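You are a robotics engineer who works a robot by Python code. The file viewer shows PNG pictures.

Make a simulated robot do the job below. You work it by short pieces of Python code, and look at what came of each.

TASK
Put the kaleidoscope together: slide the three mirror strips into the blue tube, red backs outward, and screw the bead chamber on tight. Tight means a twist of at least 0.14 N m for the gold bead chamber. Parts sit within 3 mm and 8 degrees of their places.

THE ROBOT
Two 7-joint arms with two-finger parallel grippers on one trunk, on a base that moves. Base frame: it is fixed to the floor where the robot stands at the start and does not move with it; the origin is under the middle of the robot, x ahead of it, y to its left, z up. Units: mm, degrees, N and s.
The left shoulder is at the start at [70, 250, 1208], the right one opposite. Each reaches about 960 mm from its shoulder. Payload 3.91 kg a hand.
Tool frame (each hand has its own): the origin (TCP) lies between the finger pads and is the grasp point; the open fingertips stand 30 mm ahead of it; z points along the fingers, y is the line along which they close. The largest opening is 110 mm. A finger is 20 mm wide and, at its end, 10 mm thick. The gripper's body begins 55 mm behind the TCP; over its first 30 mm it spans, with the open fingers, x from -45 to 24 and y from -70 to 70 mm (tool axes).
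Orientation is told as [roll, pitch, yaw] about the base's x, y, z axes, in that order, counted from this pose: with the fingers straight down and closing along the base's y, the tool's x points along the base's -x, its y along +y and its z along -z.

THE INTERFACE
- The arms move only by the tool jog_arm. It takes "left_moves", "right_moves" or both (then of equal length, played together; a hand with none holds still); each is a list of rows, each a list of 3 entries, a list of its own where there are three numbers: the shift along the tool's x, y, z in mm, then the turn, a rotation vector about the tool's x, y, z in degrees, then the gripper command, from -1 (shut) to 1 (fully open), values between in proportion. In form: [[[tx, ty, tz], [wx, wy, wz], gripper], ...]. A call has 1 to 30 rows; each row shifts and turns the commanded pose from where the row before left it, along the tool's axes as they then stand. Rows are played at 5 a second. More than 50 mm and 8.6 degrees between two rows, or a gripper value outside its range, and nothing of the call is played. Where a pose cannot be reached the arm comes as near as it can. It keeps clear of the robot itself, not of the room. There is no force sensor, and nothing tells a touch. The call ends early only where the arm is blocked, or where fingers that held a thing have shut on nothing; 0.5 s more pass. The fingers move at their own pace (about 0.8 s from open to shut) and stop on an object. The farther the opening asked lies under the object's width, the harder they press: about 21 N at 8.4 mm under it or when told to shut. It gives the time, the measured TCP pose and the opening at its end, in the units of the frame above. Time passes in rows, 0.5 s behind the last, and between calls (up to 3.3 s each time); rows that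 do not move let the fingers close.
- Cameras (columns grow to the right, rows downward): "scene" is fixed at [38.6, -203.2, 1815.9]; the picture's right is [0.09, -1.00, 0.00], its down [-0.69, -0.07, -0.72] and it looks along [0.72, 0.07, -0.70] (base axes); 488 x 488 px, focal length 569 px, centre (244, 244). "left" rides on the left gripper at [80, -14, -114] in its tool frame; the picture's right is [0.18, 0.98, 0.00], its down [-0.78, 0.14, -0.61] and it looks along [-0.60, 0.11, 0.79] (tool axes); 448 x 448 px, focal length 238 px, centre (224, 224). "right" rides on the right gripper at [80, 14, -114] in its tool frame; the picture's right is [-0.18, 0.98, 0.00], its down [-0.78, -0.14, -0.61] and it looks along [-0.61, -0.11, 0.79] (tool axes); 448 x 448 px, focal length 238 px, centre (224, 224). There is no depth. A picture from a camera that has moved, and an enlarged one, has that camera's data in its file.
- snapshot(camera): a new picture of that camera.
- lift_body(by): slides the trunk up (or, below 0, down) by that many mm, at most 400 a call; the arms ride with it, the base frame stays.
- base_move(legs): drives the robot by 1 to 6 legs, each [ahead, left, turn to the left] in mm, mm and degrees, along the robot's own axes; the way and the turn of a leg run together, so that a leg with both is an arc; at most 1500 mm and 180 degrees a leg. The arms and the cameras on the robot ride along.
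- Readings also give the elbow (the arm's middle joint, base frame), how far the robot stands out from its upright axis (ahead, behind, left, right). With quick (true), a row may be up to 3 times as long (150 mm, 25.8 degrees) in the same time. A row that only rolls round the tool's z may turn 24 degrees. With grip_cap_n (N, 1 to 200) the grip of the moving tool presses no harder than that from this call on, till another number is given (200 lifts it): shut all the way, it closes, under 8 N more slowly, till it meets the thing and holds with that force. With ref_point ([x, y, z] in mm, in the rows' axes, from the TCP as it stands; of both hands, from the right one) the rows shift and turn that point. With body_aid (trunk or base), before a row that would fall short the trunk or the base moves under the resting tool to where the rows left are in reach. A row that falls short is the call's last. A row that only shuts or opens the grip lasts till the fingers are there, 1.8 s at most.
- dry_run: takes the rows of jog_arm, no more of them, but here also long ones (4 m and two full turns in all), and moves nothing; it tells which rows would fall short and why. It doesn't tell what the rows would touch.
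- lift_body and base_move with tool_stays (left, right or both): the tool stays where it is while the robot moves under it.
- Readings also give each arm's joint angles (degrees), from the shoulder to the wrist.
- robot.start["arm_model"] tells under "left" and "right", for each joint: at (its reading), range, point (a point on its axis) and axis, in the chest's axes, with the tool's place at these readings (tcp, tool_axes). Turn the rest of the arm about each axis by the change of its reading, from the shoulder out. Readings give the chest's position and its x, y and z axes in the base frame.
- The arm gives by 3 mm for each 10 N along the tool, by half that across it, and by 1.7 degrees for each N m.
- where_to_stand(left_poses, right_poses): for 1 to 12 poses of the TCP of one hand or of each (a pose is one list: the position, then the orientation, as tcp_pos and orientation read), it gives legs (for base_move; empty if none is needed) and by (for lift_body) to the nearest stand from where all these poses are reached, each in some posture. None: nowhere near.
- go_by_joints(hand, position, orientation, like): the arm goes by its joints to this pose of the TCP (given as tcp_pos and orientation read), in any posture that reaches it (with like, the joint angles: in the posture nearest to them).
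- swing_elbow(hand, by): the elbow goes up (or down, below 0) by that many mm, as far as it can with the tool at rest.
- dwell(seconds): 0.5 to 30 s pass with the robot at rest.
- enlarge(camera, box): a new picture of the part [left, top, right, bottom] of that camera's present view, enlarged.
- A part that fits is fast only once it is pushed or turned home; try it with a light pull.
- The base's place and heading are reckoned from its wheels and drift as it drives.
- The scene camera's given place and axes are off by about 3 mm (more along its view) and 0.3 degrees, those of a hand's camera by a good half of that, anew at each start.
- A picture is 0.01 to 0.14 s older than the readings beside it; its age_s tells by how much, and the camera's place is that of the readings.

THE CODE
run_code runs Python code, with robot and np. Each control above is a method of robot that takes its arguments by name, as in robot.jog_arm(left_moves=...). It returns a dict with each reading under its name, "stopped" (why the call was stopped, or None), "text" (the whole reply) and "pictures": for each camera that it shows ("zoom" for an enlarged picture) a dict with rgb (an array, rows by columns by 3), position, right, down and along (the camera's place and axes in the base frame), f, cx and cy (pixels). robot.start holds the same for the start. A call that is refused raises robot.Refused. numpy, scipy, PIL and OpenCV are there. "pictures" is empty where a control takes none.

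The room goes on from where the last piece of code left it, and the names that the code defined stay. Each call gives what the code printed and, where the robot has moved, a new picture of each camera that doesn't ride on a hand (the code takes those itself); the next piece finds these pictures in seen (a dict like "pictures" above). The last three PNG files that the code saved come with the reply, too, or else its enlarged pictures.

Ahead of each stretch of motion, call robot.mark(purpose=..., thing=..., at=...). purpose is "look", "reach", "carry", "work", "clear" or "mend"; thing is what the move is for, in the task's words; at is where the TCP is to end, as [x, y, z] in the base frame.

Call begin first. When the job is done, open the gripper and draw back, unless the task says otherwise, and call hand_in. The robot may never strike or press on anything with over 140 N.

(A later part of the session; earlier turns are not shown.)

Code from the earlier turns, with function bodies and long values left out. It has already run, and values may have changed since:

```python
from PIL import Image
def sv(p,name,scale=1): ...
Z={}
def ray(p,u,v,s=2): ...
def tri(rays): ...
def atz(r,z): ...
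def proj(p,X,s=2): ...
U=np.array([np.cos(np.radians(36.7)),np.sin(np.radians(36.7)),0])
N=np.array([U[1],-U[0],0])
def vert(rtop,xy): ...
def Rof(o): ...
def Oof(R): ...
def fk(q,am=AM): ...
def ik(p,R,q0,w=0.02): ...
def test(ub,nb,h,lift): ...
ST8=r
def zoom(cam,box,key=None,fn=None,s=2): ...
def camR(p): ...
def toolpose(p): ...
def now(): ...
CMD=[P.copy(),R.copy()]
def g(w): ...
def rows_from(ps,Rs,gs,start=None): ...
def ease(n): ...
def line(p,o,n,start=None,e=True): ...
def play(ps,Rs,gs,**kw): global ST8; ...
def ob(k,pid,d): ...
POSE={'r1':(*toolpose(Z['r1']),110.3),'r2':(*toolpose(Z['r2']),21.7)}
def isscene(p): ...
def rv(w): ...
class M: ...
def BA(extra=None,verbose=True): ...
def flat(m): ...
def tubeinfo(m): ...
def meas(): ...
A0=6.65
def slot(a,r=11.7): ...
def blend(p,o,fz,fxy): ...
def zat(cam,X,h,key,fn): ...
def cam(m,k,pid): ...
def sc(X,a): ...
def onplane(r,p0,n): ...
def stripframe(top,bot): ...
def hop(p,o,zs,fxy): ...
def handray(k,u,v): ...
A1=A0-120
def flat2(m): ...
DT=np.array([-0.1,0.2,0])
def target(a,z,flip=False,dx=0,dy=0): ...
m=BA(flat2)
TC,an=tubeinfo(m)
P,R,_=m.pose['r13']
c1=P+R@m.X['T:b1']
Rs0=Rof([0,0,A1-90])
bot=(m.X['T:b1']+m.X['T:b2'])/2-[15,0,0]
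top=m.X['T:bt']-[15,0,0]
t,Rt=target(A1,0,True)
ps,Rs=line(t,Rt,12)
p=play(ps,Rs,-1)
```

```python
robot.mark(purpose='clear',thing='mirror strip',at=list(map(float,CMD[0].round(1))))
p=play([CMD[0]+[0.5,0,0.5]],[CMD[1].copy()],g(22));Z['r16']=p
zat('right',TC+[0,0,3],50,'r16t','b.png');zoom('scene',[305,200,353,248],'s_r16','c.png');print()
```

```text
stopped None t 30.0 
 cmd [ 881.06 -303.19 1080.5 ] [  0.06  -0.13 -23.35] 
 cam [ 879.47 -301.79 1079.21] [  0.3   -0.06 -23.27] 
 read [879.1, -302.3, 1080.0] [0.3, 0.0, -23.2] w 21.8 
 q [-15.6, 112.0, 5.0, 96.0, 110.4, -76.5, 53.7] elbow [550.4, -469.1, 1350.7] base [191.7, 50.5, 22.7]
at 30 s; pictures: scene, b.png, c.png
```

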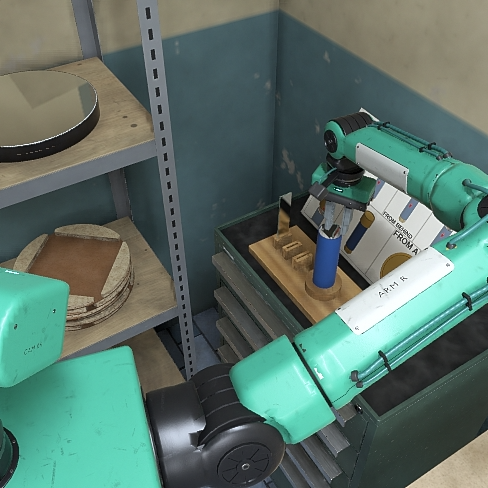

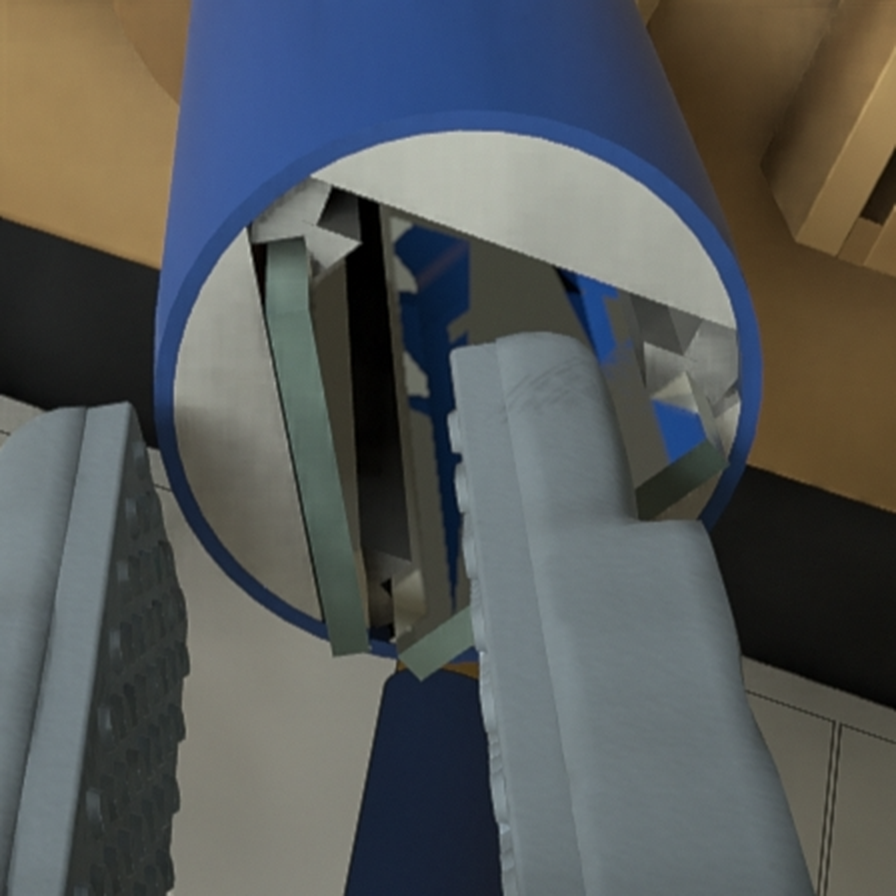

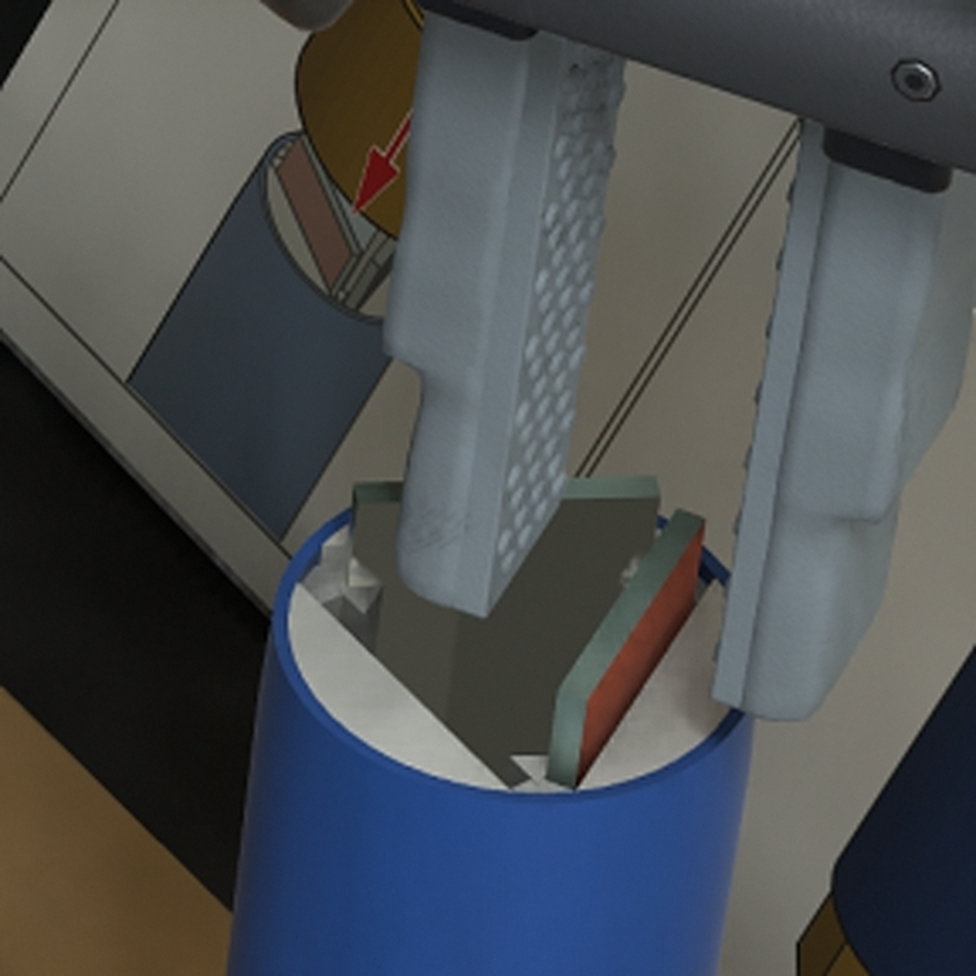

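```python
CMD[0],CMD[1]=meas()
GA=m.X['Ab']+14.6*N-0.6*U;GA[2]=1044.3
ps,Rs=hop(GA,[0,0,-53.35],[1086,1093,1096,1095,1090,1081,1071,1061,1053,1047.5,1044.9,1044.3],[0.01,.08,.23,.44,.66,.85,.96,1,1,1,1,1])
robot.mark(purpose='reach',thing='mirror strip',at=list(map(float,GA.round(1))))
p=play(ps,Rs,g(22));Z['r17']=p;POSE['r17']=(*meas(),ST8['right_grip_width'])
zoom('right',[170,105,290,225],'r17f','b.png');zoom('scene',[260,175,330,245],'s_r17','c.png');sv(p,'a.png',2)
```

```text
stopped None t 32.5 
 cmd [1012.7  -196.53 1044.3 ] [  0.     0.   -53.35] 
 cam [1015.38 -196.75 1043.73] [ -0.24  -0.19 -53.49] 
 read [1016.2, -196.7, 1044.9] [-0.2, -0.1, -53.5] w 21.8 
 q [-53.2, 134.6, 23.1, 68.7, 130.0, -67.7, 76.4] elbow [684.6, -315.6, 1367.1] base [191.7, 50.5, 22.7]
at 33 s; pictures: scene, b.png, c.png, a.png
```

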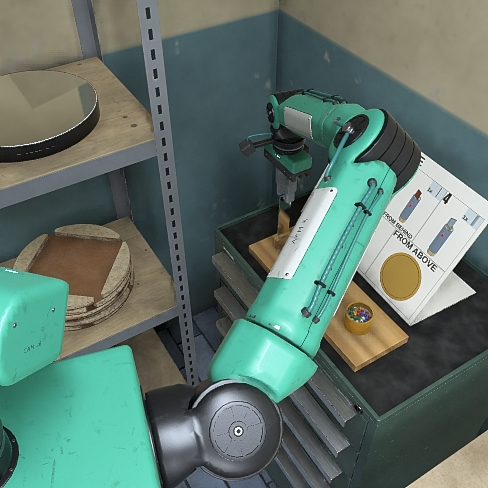

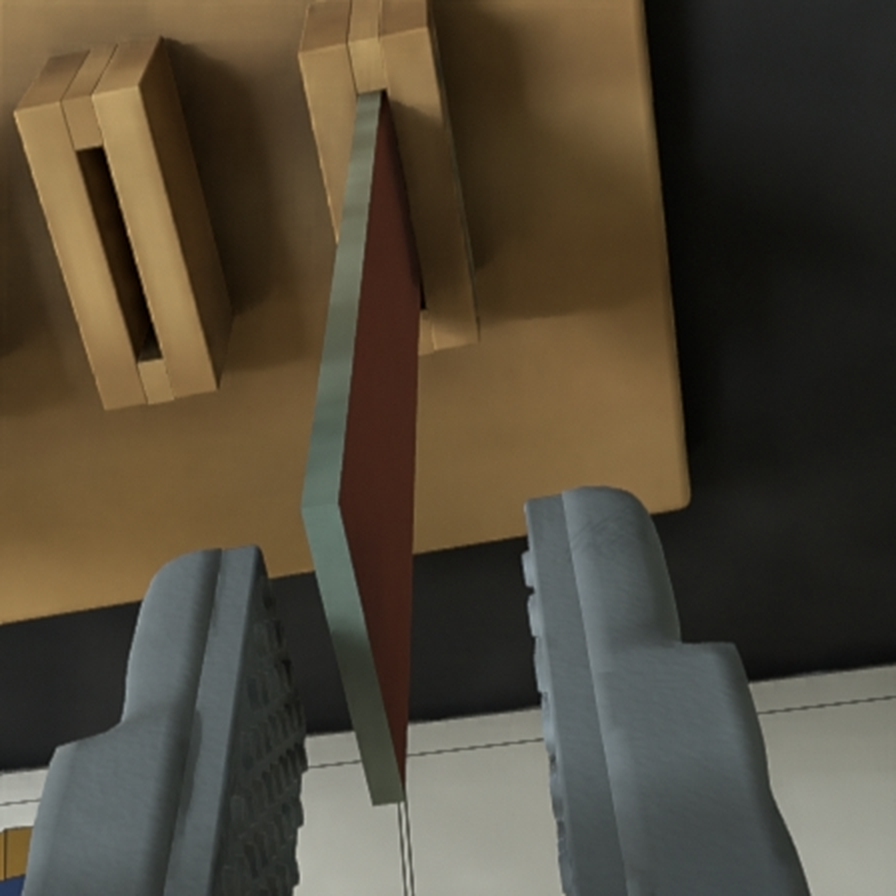

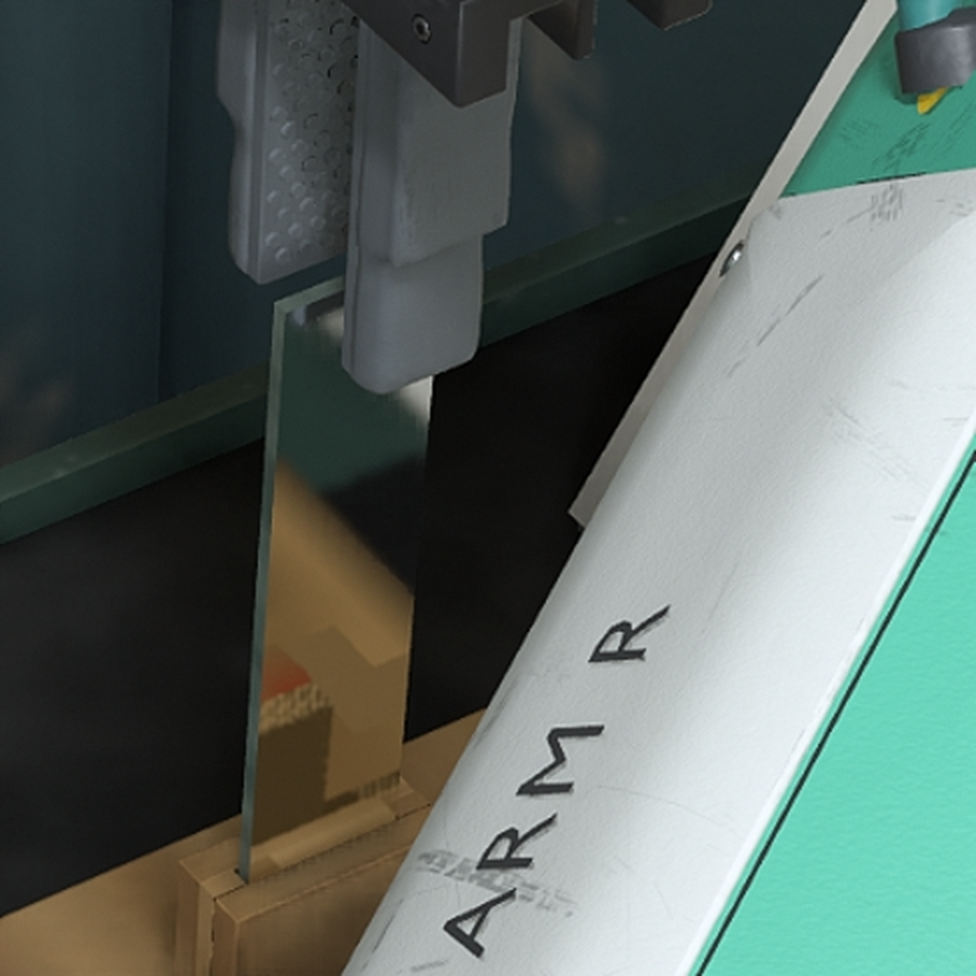

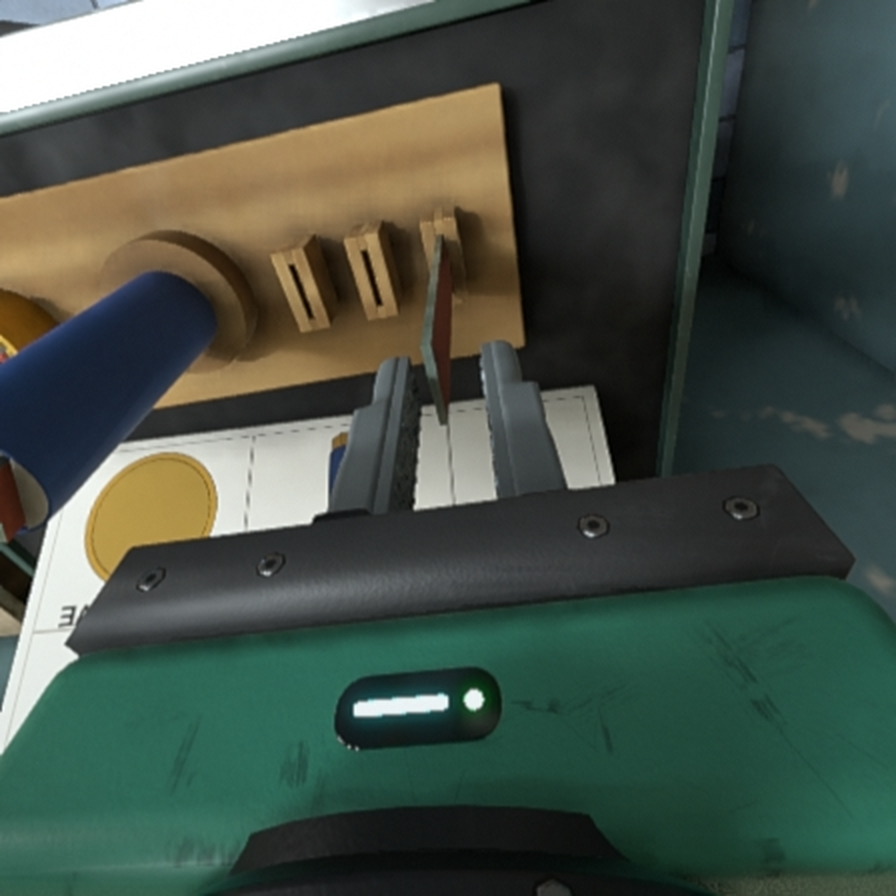

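```python
ob('r17f','r17',dict(An=(320,506),Af=(388,804),Ab=(369,94)))
ob('r17','r17',dict(bc2=(499,83)))
ob('s_r17','r17',{'T:s4':(421,28),'T:tipL':(261,284),'T:tipR':(342,366)})
m=BA(flat2);P,R,_=m.pose['r17'];print(P,Oof(R))
for n in ['An','Af','Ab']: print(n,R.T@(m.X[n]-P))
CMD[0],CMD[1]=P.copy(),R.copy()
t=m.X['Ab']+14.6*N-0.1*U;t[2]=P[2];print(t-P)
if np.linalg.norm(t-P)<4:
    robot.mark(purpose='reach',thing='mirror strip',at=list(map(float,t.round(1))))
    p=play([t,t,t],[R,R,R],[g(17),g(13),-1]);Z['r18']=p
    zoom('right',[170,100,290,220],'r18f','b.png')
```

```text
cost 72.68732099024794 scene [-9.25  1.09  3.06  0.24 -0.02  0.07] mount [-1.1  -0.46  1.08 -0.02  0.04 -0.06] tip [ 0.24  0.89 -0.08]
{'r1': array([-0.04, -0.02,  0.09,  0.03,  0.1 ,  0.  ]), 'r2': array([-0.02,  0.47, -0.37,  0.02,  0.02, -0.  ]), 'r3': array([ 0.33, -0.28,  0.59, -0.09,  0.04, -0.01]), 'r5': array([-0.08, -0.06, -0.1 ,  0.02,  0.  , -0.01]), 'r6': array([-0.24,  0.28, -0.26,  0.05,  0.01, -0.03]), 'r10': array([ 0.14, -0.03, -0.11, -0.01, -0.06,  0.04]), 'r12': array([-0.8 , -0.4 ,  0.17, -0.04,  0.06,  0.06]), 'r13': array([ 0.35,  0.05, -0.32, -0.01, -0.06,  0.  ]), 'r17': array([ 0.33, -0.01,  0.32, -0.02, -0.06, -0.03])}
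  res r2t l6 [ 1.47 -7.85]
[1016.12 -196.74 1044.63] [ -0.18  -0.2  -53.52]
An [17.43 -4.49 20.26]
Af [-12.67  -4.38  20.31]
Ab [ 17.63  -1.93 146.33]
[-3.46  0.58  0.  ]
stopped None t 33.7 
 cmd [1012.66 -196.16 1044.63] [ -0.18  -0.2  -53.52] 
 cam [1012.04 -197.02 1045.06] [ -0.24  -0.07 -53.55] 
 read [1011.8, -197.9, 1045.2] [-0.2, 0.0, -53.5] w 2.2 
 q [-52.6, 134.3, 22.9, 69.6, 129.7, -67.6, 76.7] elbow [680.6, -321.4, 1366.2] base [191.7, 50.5, 22.7]
at 34 s; pictures: scene, b.png
```

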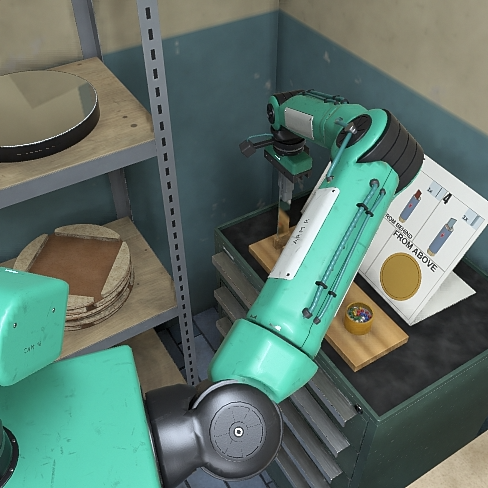

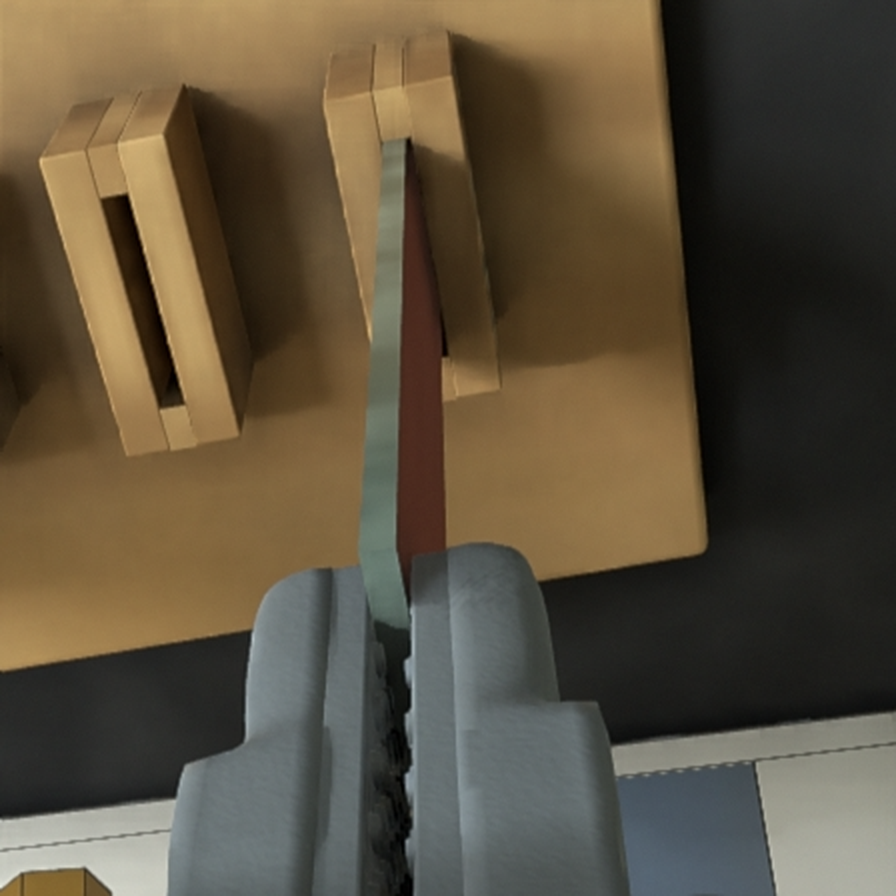

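```python
A2=A0+120
CMD[0],CMD[1]=meas()
t=slot(A2);t[2]=1228
zs=[1051,1064,1083,1110,1140,1170,1197,1218,1231,1237,1238,1237,1235,1232,1229.5,1228]
fx=[0,0,0,0.01,.04,.1,.19,.31,.45,.6,.74,.86,.94,.985,1,1]
fr=[0,0,0,.05,.14,.233,.326,.419,.512,.605,.698,.791,.88,.95,.99,1]
ps,_=hop(t,[0,0,A2-90],zs,fx);_,Rs=hop(t,[0,0,A2-90],zs,fr)
robot.mark(purpose='carry',thing='mirror strip',at=list(map(float,t.round(1))))
p=play(ps,Rs,-1);Z['r19']=p;POSE['r19']=(*meas(),2.2)
zat('right',TC+[0,0,8],32,'r19t','b.png');zoom('scene',[305,200,353,248],'s_r19','c.png');zoom('scene',[285,135,385,235],'s_r19b','a.png');zoom('right',[180,110,270,200],'r19f');print()
```

```text
stopped None t 37.2 
 cmd [ 877.66 -282.82 1228.  ] [ 0.    0.   36.65] 
 cam [ 874.79 -281.79 1227.84] [ 0.12 -0.26 36.58] 
 read [873.9, -283.7, 1227.2] [0.0, -0.2, 36.5] w 2.2 
 q [-15.3, 113.0, 25.1, 90.2, 112.4, -97.5, -4.0] elbow [552.4, -465.1, 1361.8] base [191.7, 50.5, 22.7]
at 37 s; pictures: scene, b.png, c.png, a.png
```

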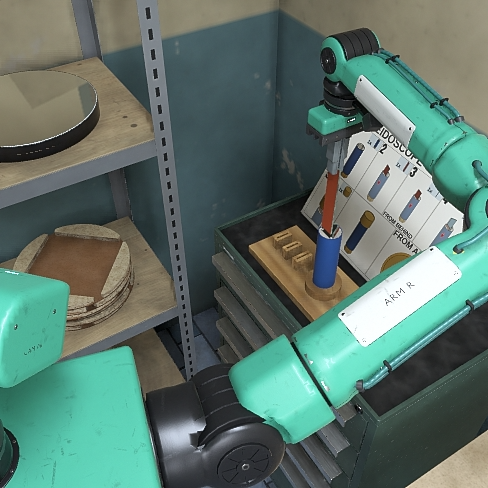

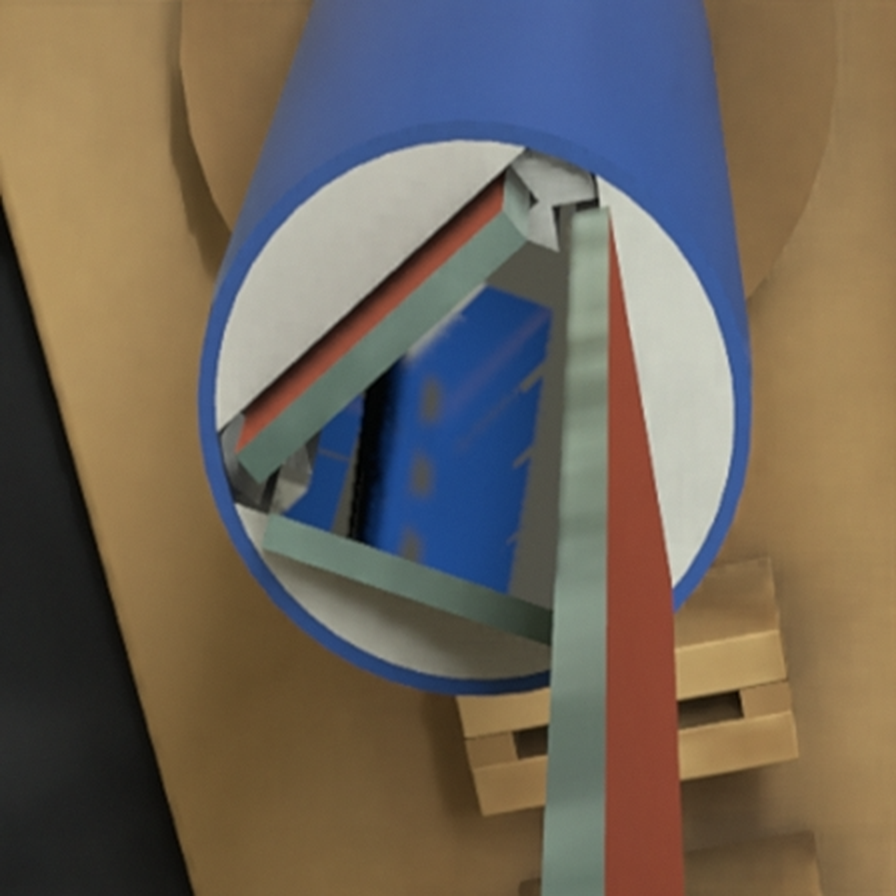

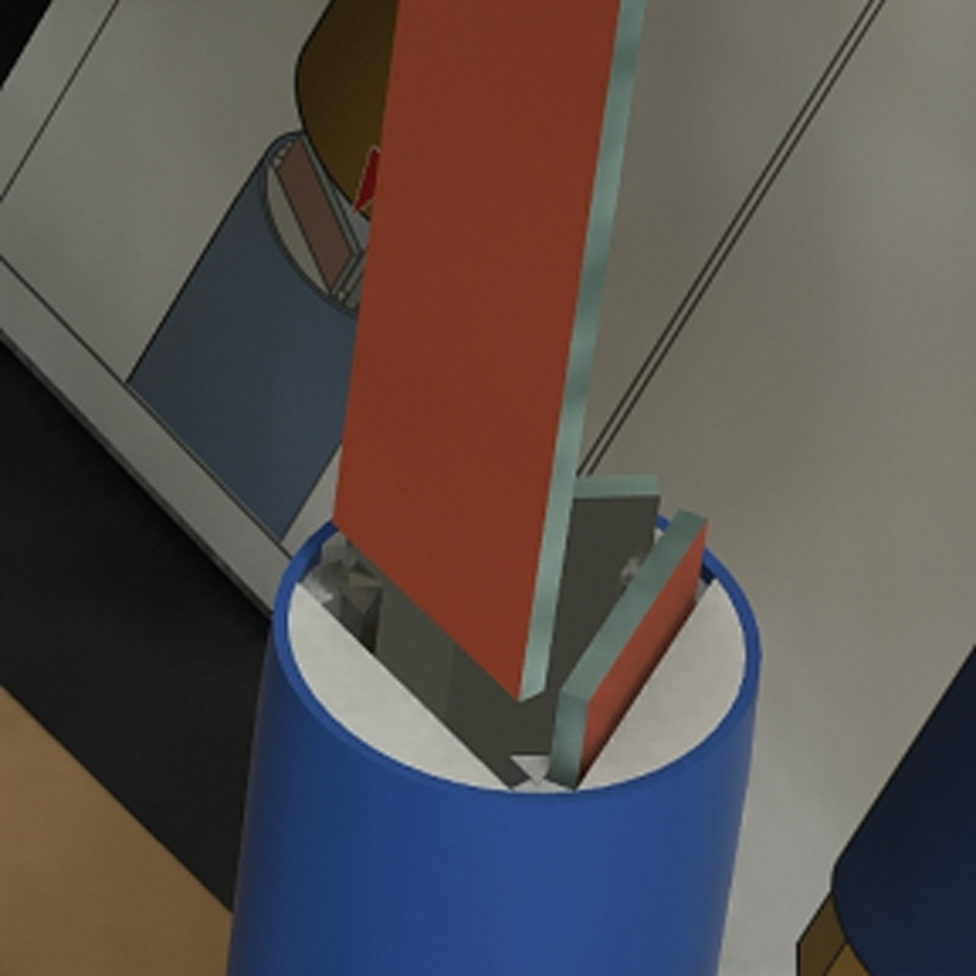

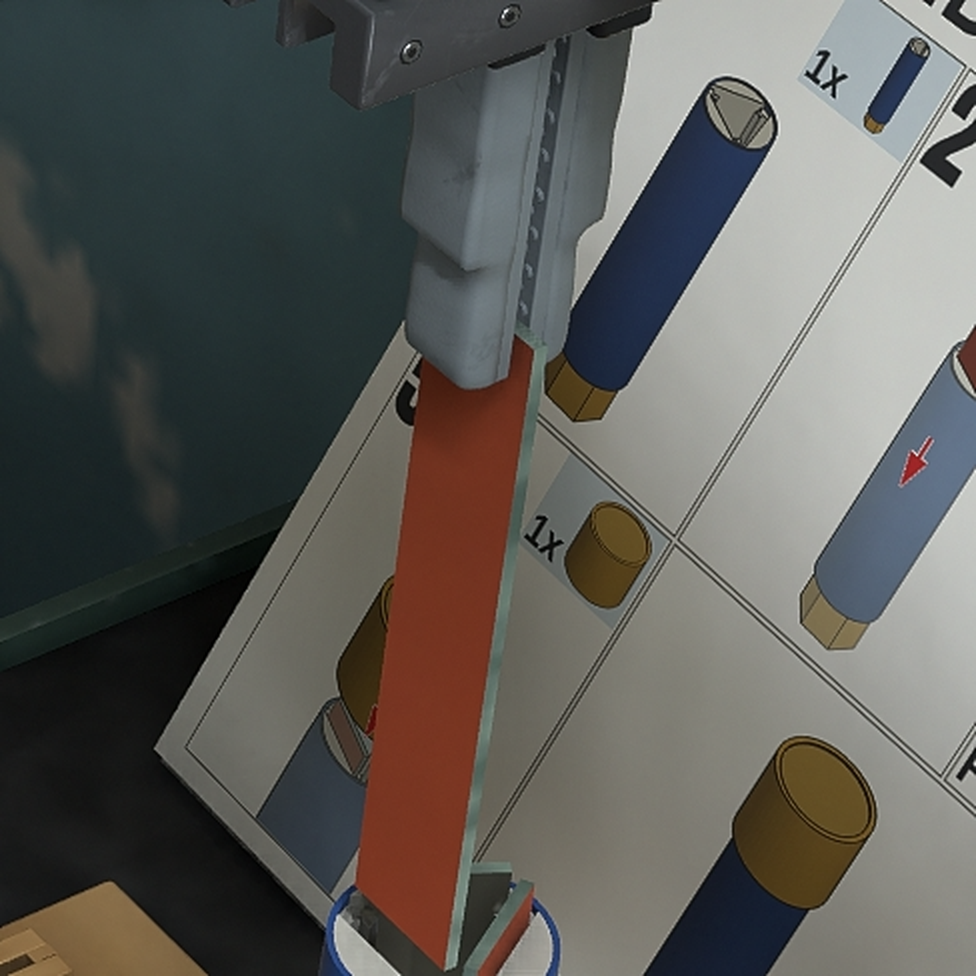

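```python
ob('r19t','r19',{'r2b':(558,251),'l4':(596,175),'l3':(528,146),'l2':(218,433),'l1':(235,503),'T:a1':(608,207),'T:a2':(572,213)})
ob('s_r19','r19',{'T:a1':(519,701),'T:a2':(545,691)})
ob('s_r19b','r19',{'T:at':(539,349),'T:s1':(411,51),'T:s2':(510,16)});ob('r18f','r19',{'T:at':(378,552)})
def flat3(m): return np.r_[flat2(m),(m.X['T:a1'][2]-m.X['T:a2'][2])/.1,(m.X['T:a1'][2]-m.X['T:at'][2]-154.8)/.4,(m.X['T:at'][2]-20.5)/.4]
m=BA(flat3);TC,an=tubeinfo(m)
P,R,_=m.pose['r19'];print(P,Oof(R),sc(P,A2))
for n in ['T:a1','T:a2','T:at']: print(n,m.X[n],sc(P+R@m.X[n],A2))
c1=P+R@m.X['T:a1'];print('far',sc(atz(ray(cam(m,'s_r19','r19'),333,524),c1[2]),A2))
for uv,n in [((714,579),'l2'),((511,757),'r2b'),((296,584),'l5')]: print(n,atz(ray(cam(m,'s_r19','r19'),*uv),m.X[n][2])-m.X[n])
```

```text
cost 77.03621958449003 scene [-9.23  1.13  2.77  0.25 -0.04  0.07] mount [-1.02 -0.47  0.94 -0.02  0.04 -0.05] tip [ 0.31  0.89 -0.22]
{'r1': array([-0.07,  0.06,  0.02,  0.04,  0.08, -0.  ]), 'r2': array([-0.07,  0.49, -0.35,  0.02,  0.02, -0.02]), 'r3': array([ 0.29, -0.26,  0.6 , -0.09,  0.04, -0.02]), 'r5': array([-0.16, -0.05, -0.09,  0.02,  0.01, -0.02]), 'r6': array([-0.32,  0.3 , -0.23,  0.05,  0.02, -0.05]), 'r10': array([ 0.12, -0.02, -0.11, -0.01, -0.07,  0.04]), 'r12': array([-0.84, -0.36,  0.12, -0.03,  0.05,  0.06]), 'r13': array([ 0.34,  0.1 , -0.36,  0.  , -0.06,  0.  ]), 'r17': array([ 0.32, -0.01,  0.32, -0.02, -0.06, -0.03]), 'r19': array([ 0.35, -0.24,  0.08, -0.03,  0.  ,  0.06])}
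  res r2t l6 [ 1.49 -7.87]
tube [ 884.46 -292.08 1039.62]
 normal 6.63 wall 13.78 len 35.1 ribs 9.6 9.73 24.02 -1.95
 normal -113.36 wall 13.74 len 35.46 ribs 9.67 9.72 23.98 -1.95
 normal 126.7 wall 13.87 len 35.16 ribs 9.58 9.64 23.94 -1.97
[ 874.7  -282.98 1227.59] [ 0.04 -0.21 36.6 ] [  2.4   13.13 187.98]
T:a1 [ 15.99   1.67 175.44] [17.74 14.93 12.48]
T:a2 [ 16.1   -1.3  175.44] [17.85 11.96 12.47]
T:at [15.68  0.04 20.59] [ 18.    13.19 167.33]
far [-12.21  14.96  12.48]
l2 [-0.73  0.04  0.  ]
r2b [-0.31  0.11  0.  ]
l5 [-0.32  0.2   0.  ]
at 37 s; pictures: none, as the robot has not moved
```

```python
DT=np.array([-0.35,0.1,0])
bot=(m.X['T:a1']+m.X['T:a2'])/2-[15,0,0];top=m.X['T:at']-[15,0,0]
SB,SR=stripframe(top,bot)
CMD[0],CMD[1]=P.copy(),R.copy()
t,Rt=target(A2,2.0,dx=0.3,dy=0.1)
robot.mark(purpose='carry',thing='mirror strip',at=list(map(float,t.round(1))))
ps,Rs=blend(t,Oof(Rt),[.03,.15,.4,.7,.93,1],[.45,.85,1,1,1,1]);p=play(ps,Rs,-1);Z['r20']=p;POSE['r20']=(*meas(),2.2)
zat('right',TC+[0,0,3],28,'r20t','b.png');zoom('scene',[305,200,353,248],'s_r20','c.png');print()
```

```text
stopped None t 38.6 
 cmd [ 877.33 -282.32 1217.06] [-0.05 -0.13 36.65] 
 cam [ 877.36 -280.72 1216.75] [-0.22  0.01 36.44] 
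 read [878.1, -281.5, 1217.5] [-0.3, 0.0, 36.4] w 2.2 
 q [-16.4, 113.0, 24.8, 90.5, 111.9, -96.3, -3.7] elbow [552.2, -465.2, 1359.0] base [191.7, 50.5, 22.7]
at 39 s; pictures: scene, b.png, c.png
```

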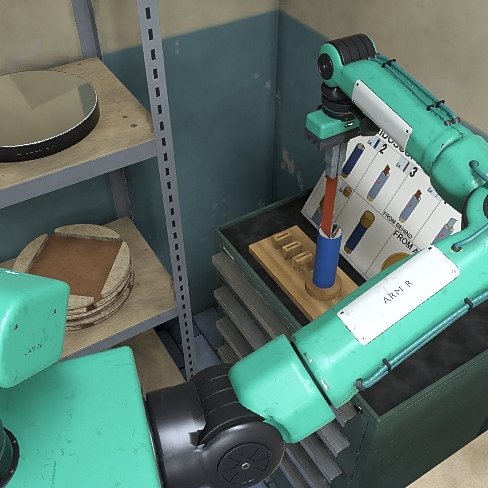

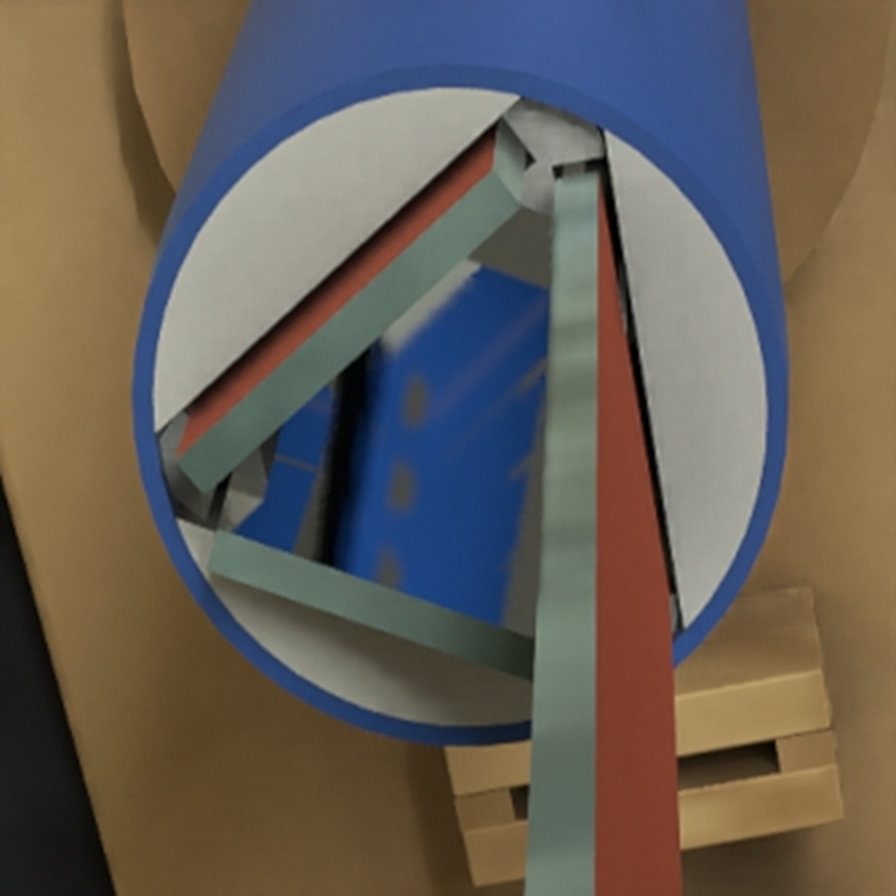

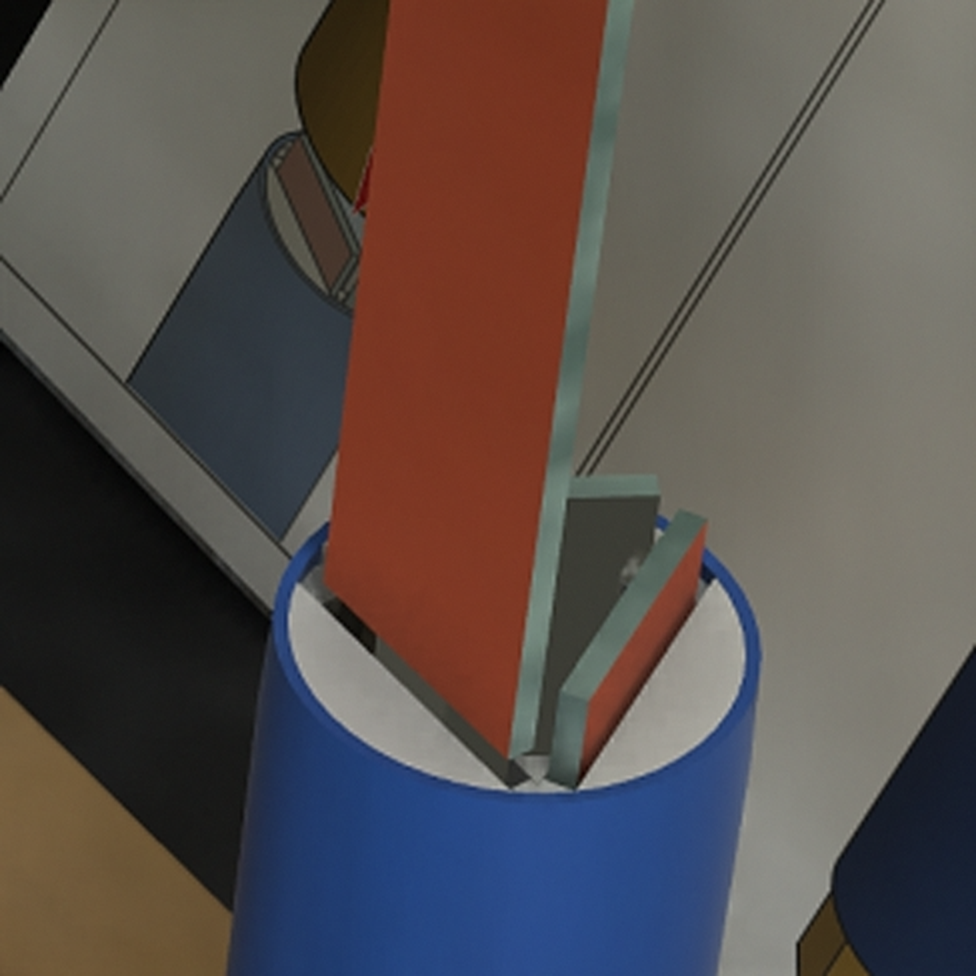

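```python
ob('r20t','r20',{'l4':(605,129),'l3':(523,95),'l2':(156,434),'l1':(175,518),'l5':(684,629),'T:a1':(598,174),'T:a2':(555,181)})
ob('s_r20','r20',{'T:a1':(508,761),'T:a2':(533,751)})
m=BA(flat3);TC,an=tubeinfo(m)
P,R,_=m.pose['r20'];print(P,Oof(R),sc(P-DT,A2))
for n in ['T:a1','T:a2','T:at']: print(n,m.X[n],sc(P+R@m.X[n],A2))
c1=P+R@m.X['T:a1']
for uv in [(508,761),(533,751),(324,582)]: print('scene',sc(atz(ray(cam(m,'s_r20','r20'),*uv),c1[2])-DT,A2))
for uv in [(598,174),(555,181),(670,598)]: print('hand',sc(atz(ray(cam(m,'r20t','r20'),*uv),c1[2]),A2))
for uv,z in [((605,129),0),((684,629),0),((604,157),-2),((552,166),-2)]: print('hand slot',sc(atz(ray(cam(m,'r20t','r20'),*uv),TC[2]+z),A2))
```

```text
cost 84.88374543096391 scene [-9.19  1.25  2.82  0.25 -0.04  0.06] mount [-0.94 -0.47  0.9  -0.02  0.05 -0.07] tip [ 0.4   0.89 -0.25]
{'r1': array([-0.04,  0.17,  0.08,  0.05,  0.08, -0.01]), 'r2': array([-0.08,  0.5 , -0.3 ,  0.02,  0.02, -0.04]), 'r3': array([ 0.27, -0.24,  0.65, -0.09,  0.04, -0.04]), 'r5': array([-0.19, -0.06, -0.04,  0.02,  0.01, -0.03]), 'r6': array([-0.36,  0.29, -0.18,  0.05,  0.02, -0.06]), 'r10': array([ 0.11, -0.01, -0.07, -0.01, -0.07,  0.03]), 'r12': array([-0.81, -0.31,  0.14, -0.02,  0.05,  0.05]), 'r13': array([ 0.37,  0.14, -0.33,  0.01, -0.06, -0.01]), 'r17': array([ 0.31, -0.01,  0.35, -0.02, -0.06, -0.03]), 'r19': array([ 0.35, -0.11,  0.13, -0.01,  0.  ,  0.05]), 'r20': array([ 0.04, -0.36, -0.41, -0.05, -0.  ,  0.16])}
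  res r2t l6 [ 1.52 -7.87]
tube [ 884.38 -291.99 1039.69]
 normal 6.63 wall 13.78 len 35.14 ribs 9.6 9.73 24.01 -1.94
 normal -113.42 wall 13.74 len 35.48 ribs 9.65 9.72 23.98 -1.94
 normal 126.62 wall 13.86 len 35.2 ribs 9.57 9.66 23.94 -1.97
[ 877.77 -281.47 1216.71] [-0.3   0.03 36.58] [ -1.19  12.1  177.02]
T:a1 [ 16.04   1.58 175.51] [15.18 13.05  1.51]
T:a2 [ 16.15  -1.42 175.52] [15.28 10.05  1.52]
T:at [15.74  0.03 20.61] [ 14.79  12.32 156.42]
scene [15.01 12.71  1.51]
scene [15.15  9.76  1.51]
scene [-15.22  12.47   1.51]
hand [15.13 13.03  1.51]
hand [15.22  9.97  1.51]
hand [-14.84  13.03   1.51]
hand slot [17.59 13.97 -0.  ]
hand slot [-17.81  13.61  -0.  ]
hand slot [15.38 13.49 -2.  ]
hand slot [15.46  9.75 -2.  ]
at 39 s; pictures: none, as the robot has not moved
```

```python
CMD[0],CMD[1]=P.copy(),R.copy()
Rs0=Rof([0,0,A2-90])
ps=[P+Rs0@[-0.1,0.3,d] for d in (0.6,2,3.7,5.7,8.5,12)]
robot.mark(purpose='work',thing='mirror strip',at=list(map(float,ps[-1].round(1))))
p=play(ps,[R]*6,-1);Z['r21']=p
zat('right',TC+[0,0,3],28,'r21t','b.png');zoom('scene',[305,200,353,248],'s_r21','c.png');zoom('right',[180,110,270,200],'r21f')
Image.fromarray(np.hstack([Z['r19f']['rgb'],Z['r21f']['rgb']]).astype('uint8')).save('a.png')
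```

```text
stopped None t 40.0 
 cmd [ 877.67 -281.17 1204.71] [-0.3   0.03 36.58] 
 cam [ 878.64 -280.54 1203.63] [-0.3   0.03 36.39] 
 read [878.8, -281.6, 1203.7] [-0.2, 0.0, 36.4] w 2.2 
 q [-16.9, 112.4, 24.3, 91.3, 111.2, -95.1, -3.4] elbow [554.2, -467.5, 1354.0] base [191.7, 50.5, 22.7]
at 40 s; pictures: scene, b.png, c.png, a.png
```

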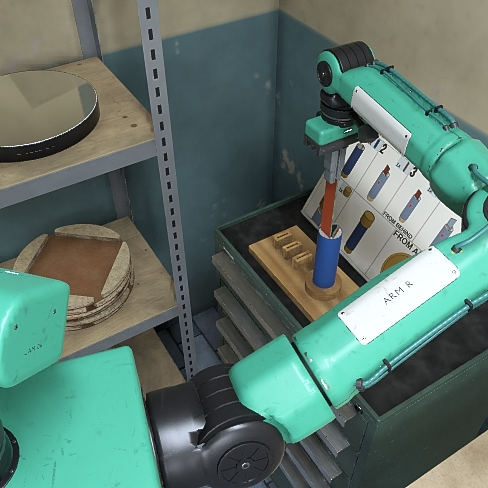

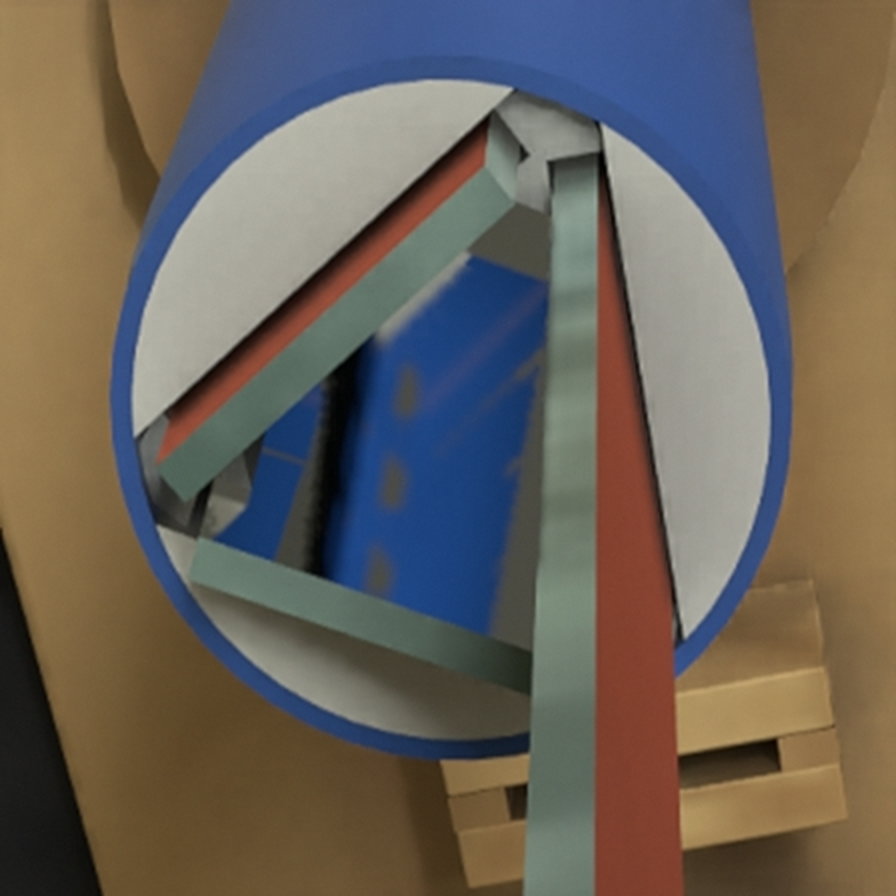

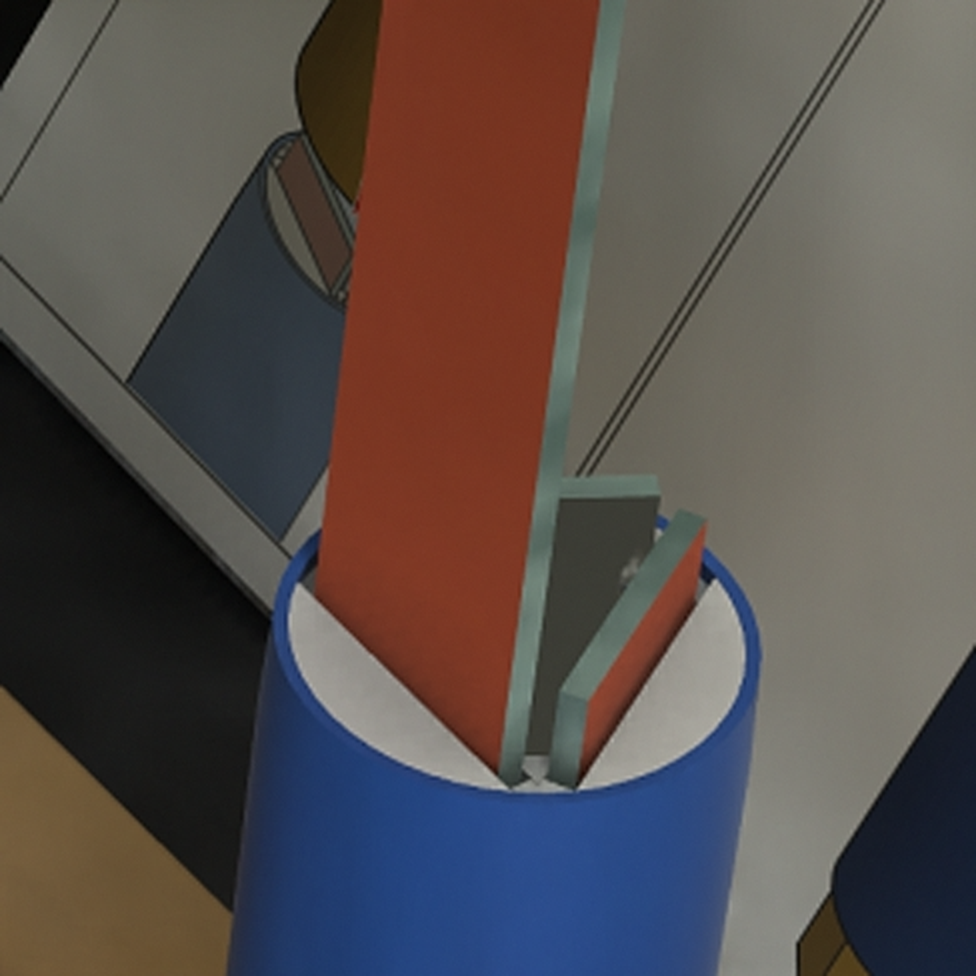

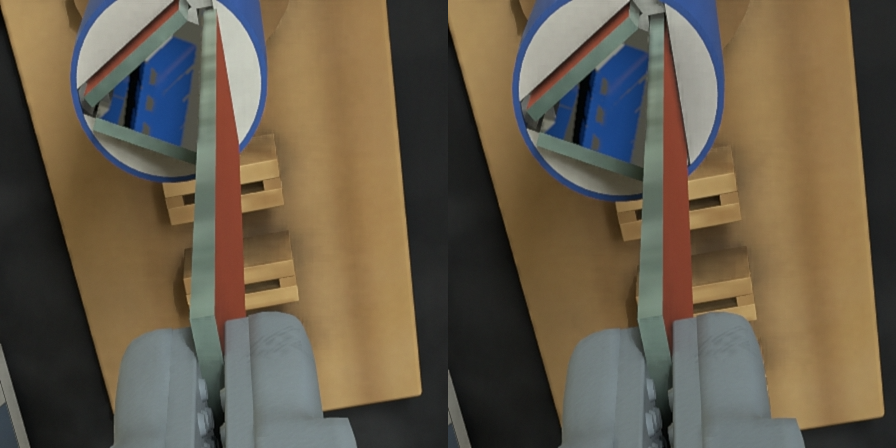

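```python
t,Rt=target(A2,0);t[2]=1080.7
robot.mark(purpose='work',thing='mirror strip',at=list(map(float,t.round(1))))
ps,Rs=line(t,Rt,12);p=play(ps,Rs,-1);Z['r22']=p
zoom('scene',[305,200,353,248],'s_r22','a.png')
P,R=meas()
if ST8['stopped'] is None and 1078.3<P[2]<1083:
    robot.mark(purpose='clear',thing='mirror strip',at=list(map(float,CMD[0].round(1))))
    p=play([CMD[0].copy()],[CMD[1].copy()],g(22));Z['r23']=p
    zat('right',TC+[0,0,3],50,'r23t','b.png');zoom('scene',[305,200,353,248],'s_r23','c.png')
```

```text
stopped None t 42.8 
 cmd [ 877.56 -282.12 1080.7 ] [-0.05 -0.13 36.65] 
 cam [ 877.02 -279.61 1081.78] [ 0.06 -0.14 36.52] 
 read [877.0, -280.9, 1082.0] [0.0, -0.1, 36.4] w 2.2 
 q [-23.4, 106.5, 19.6, 97.5, 104.4, -83.3, -0.9] elbow [562.1, -479.0, 1312.4] base [191.7, 50.5, 22.7]
stopped None t 43.5 
 cmd [ 877.56 -282.12 1080.7 ] [-0.05 -0.13 36.65] 
 cam [ 876.42 -279.74 1082.14] [ 0.12 -0.12 36.52] 
 read [877.7, -280.0, 1081.6] [0.1, -0.1, 36.4] w 22.0 
 q [-23.2, 106.4, 19.5, 97.5, 104.4, -83.4, -0.9] elbow [562.1, -479.0, 1312.4] base [191.7, 50.5, 22.7]
at 44 s; pictures: scene, a.png, b.png, c.png
```

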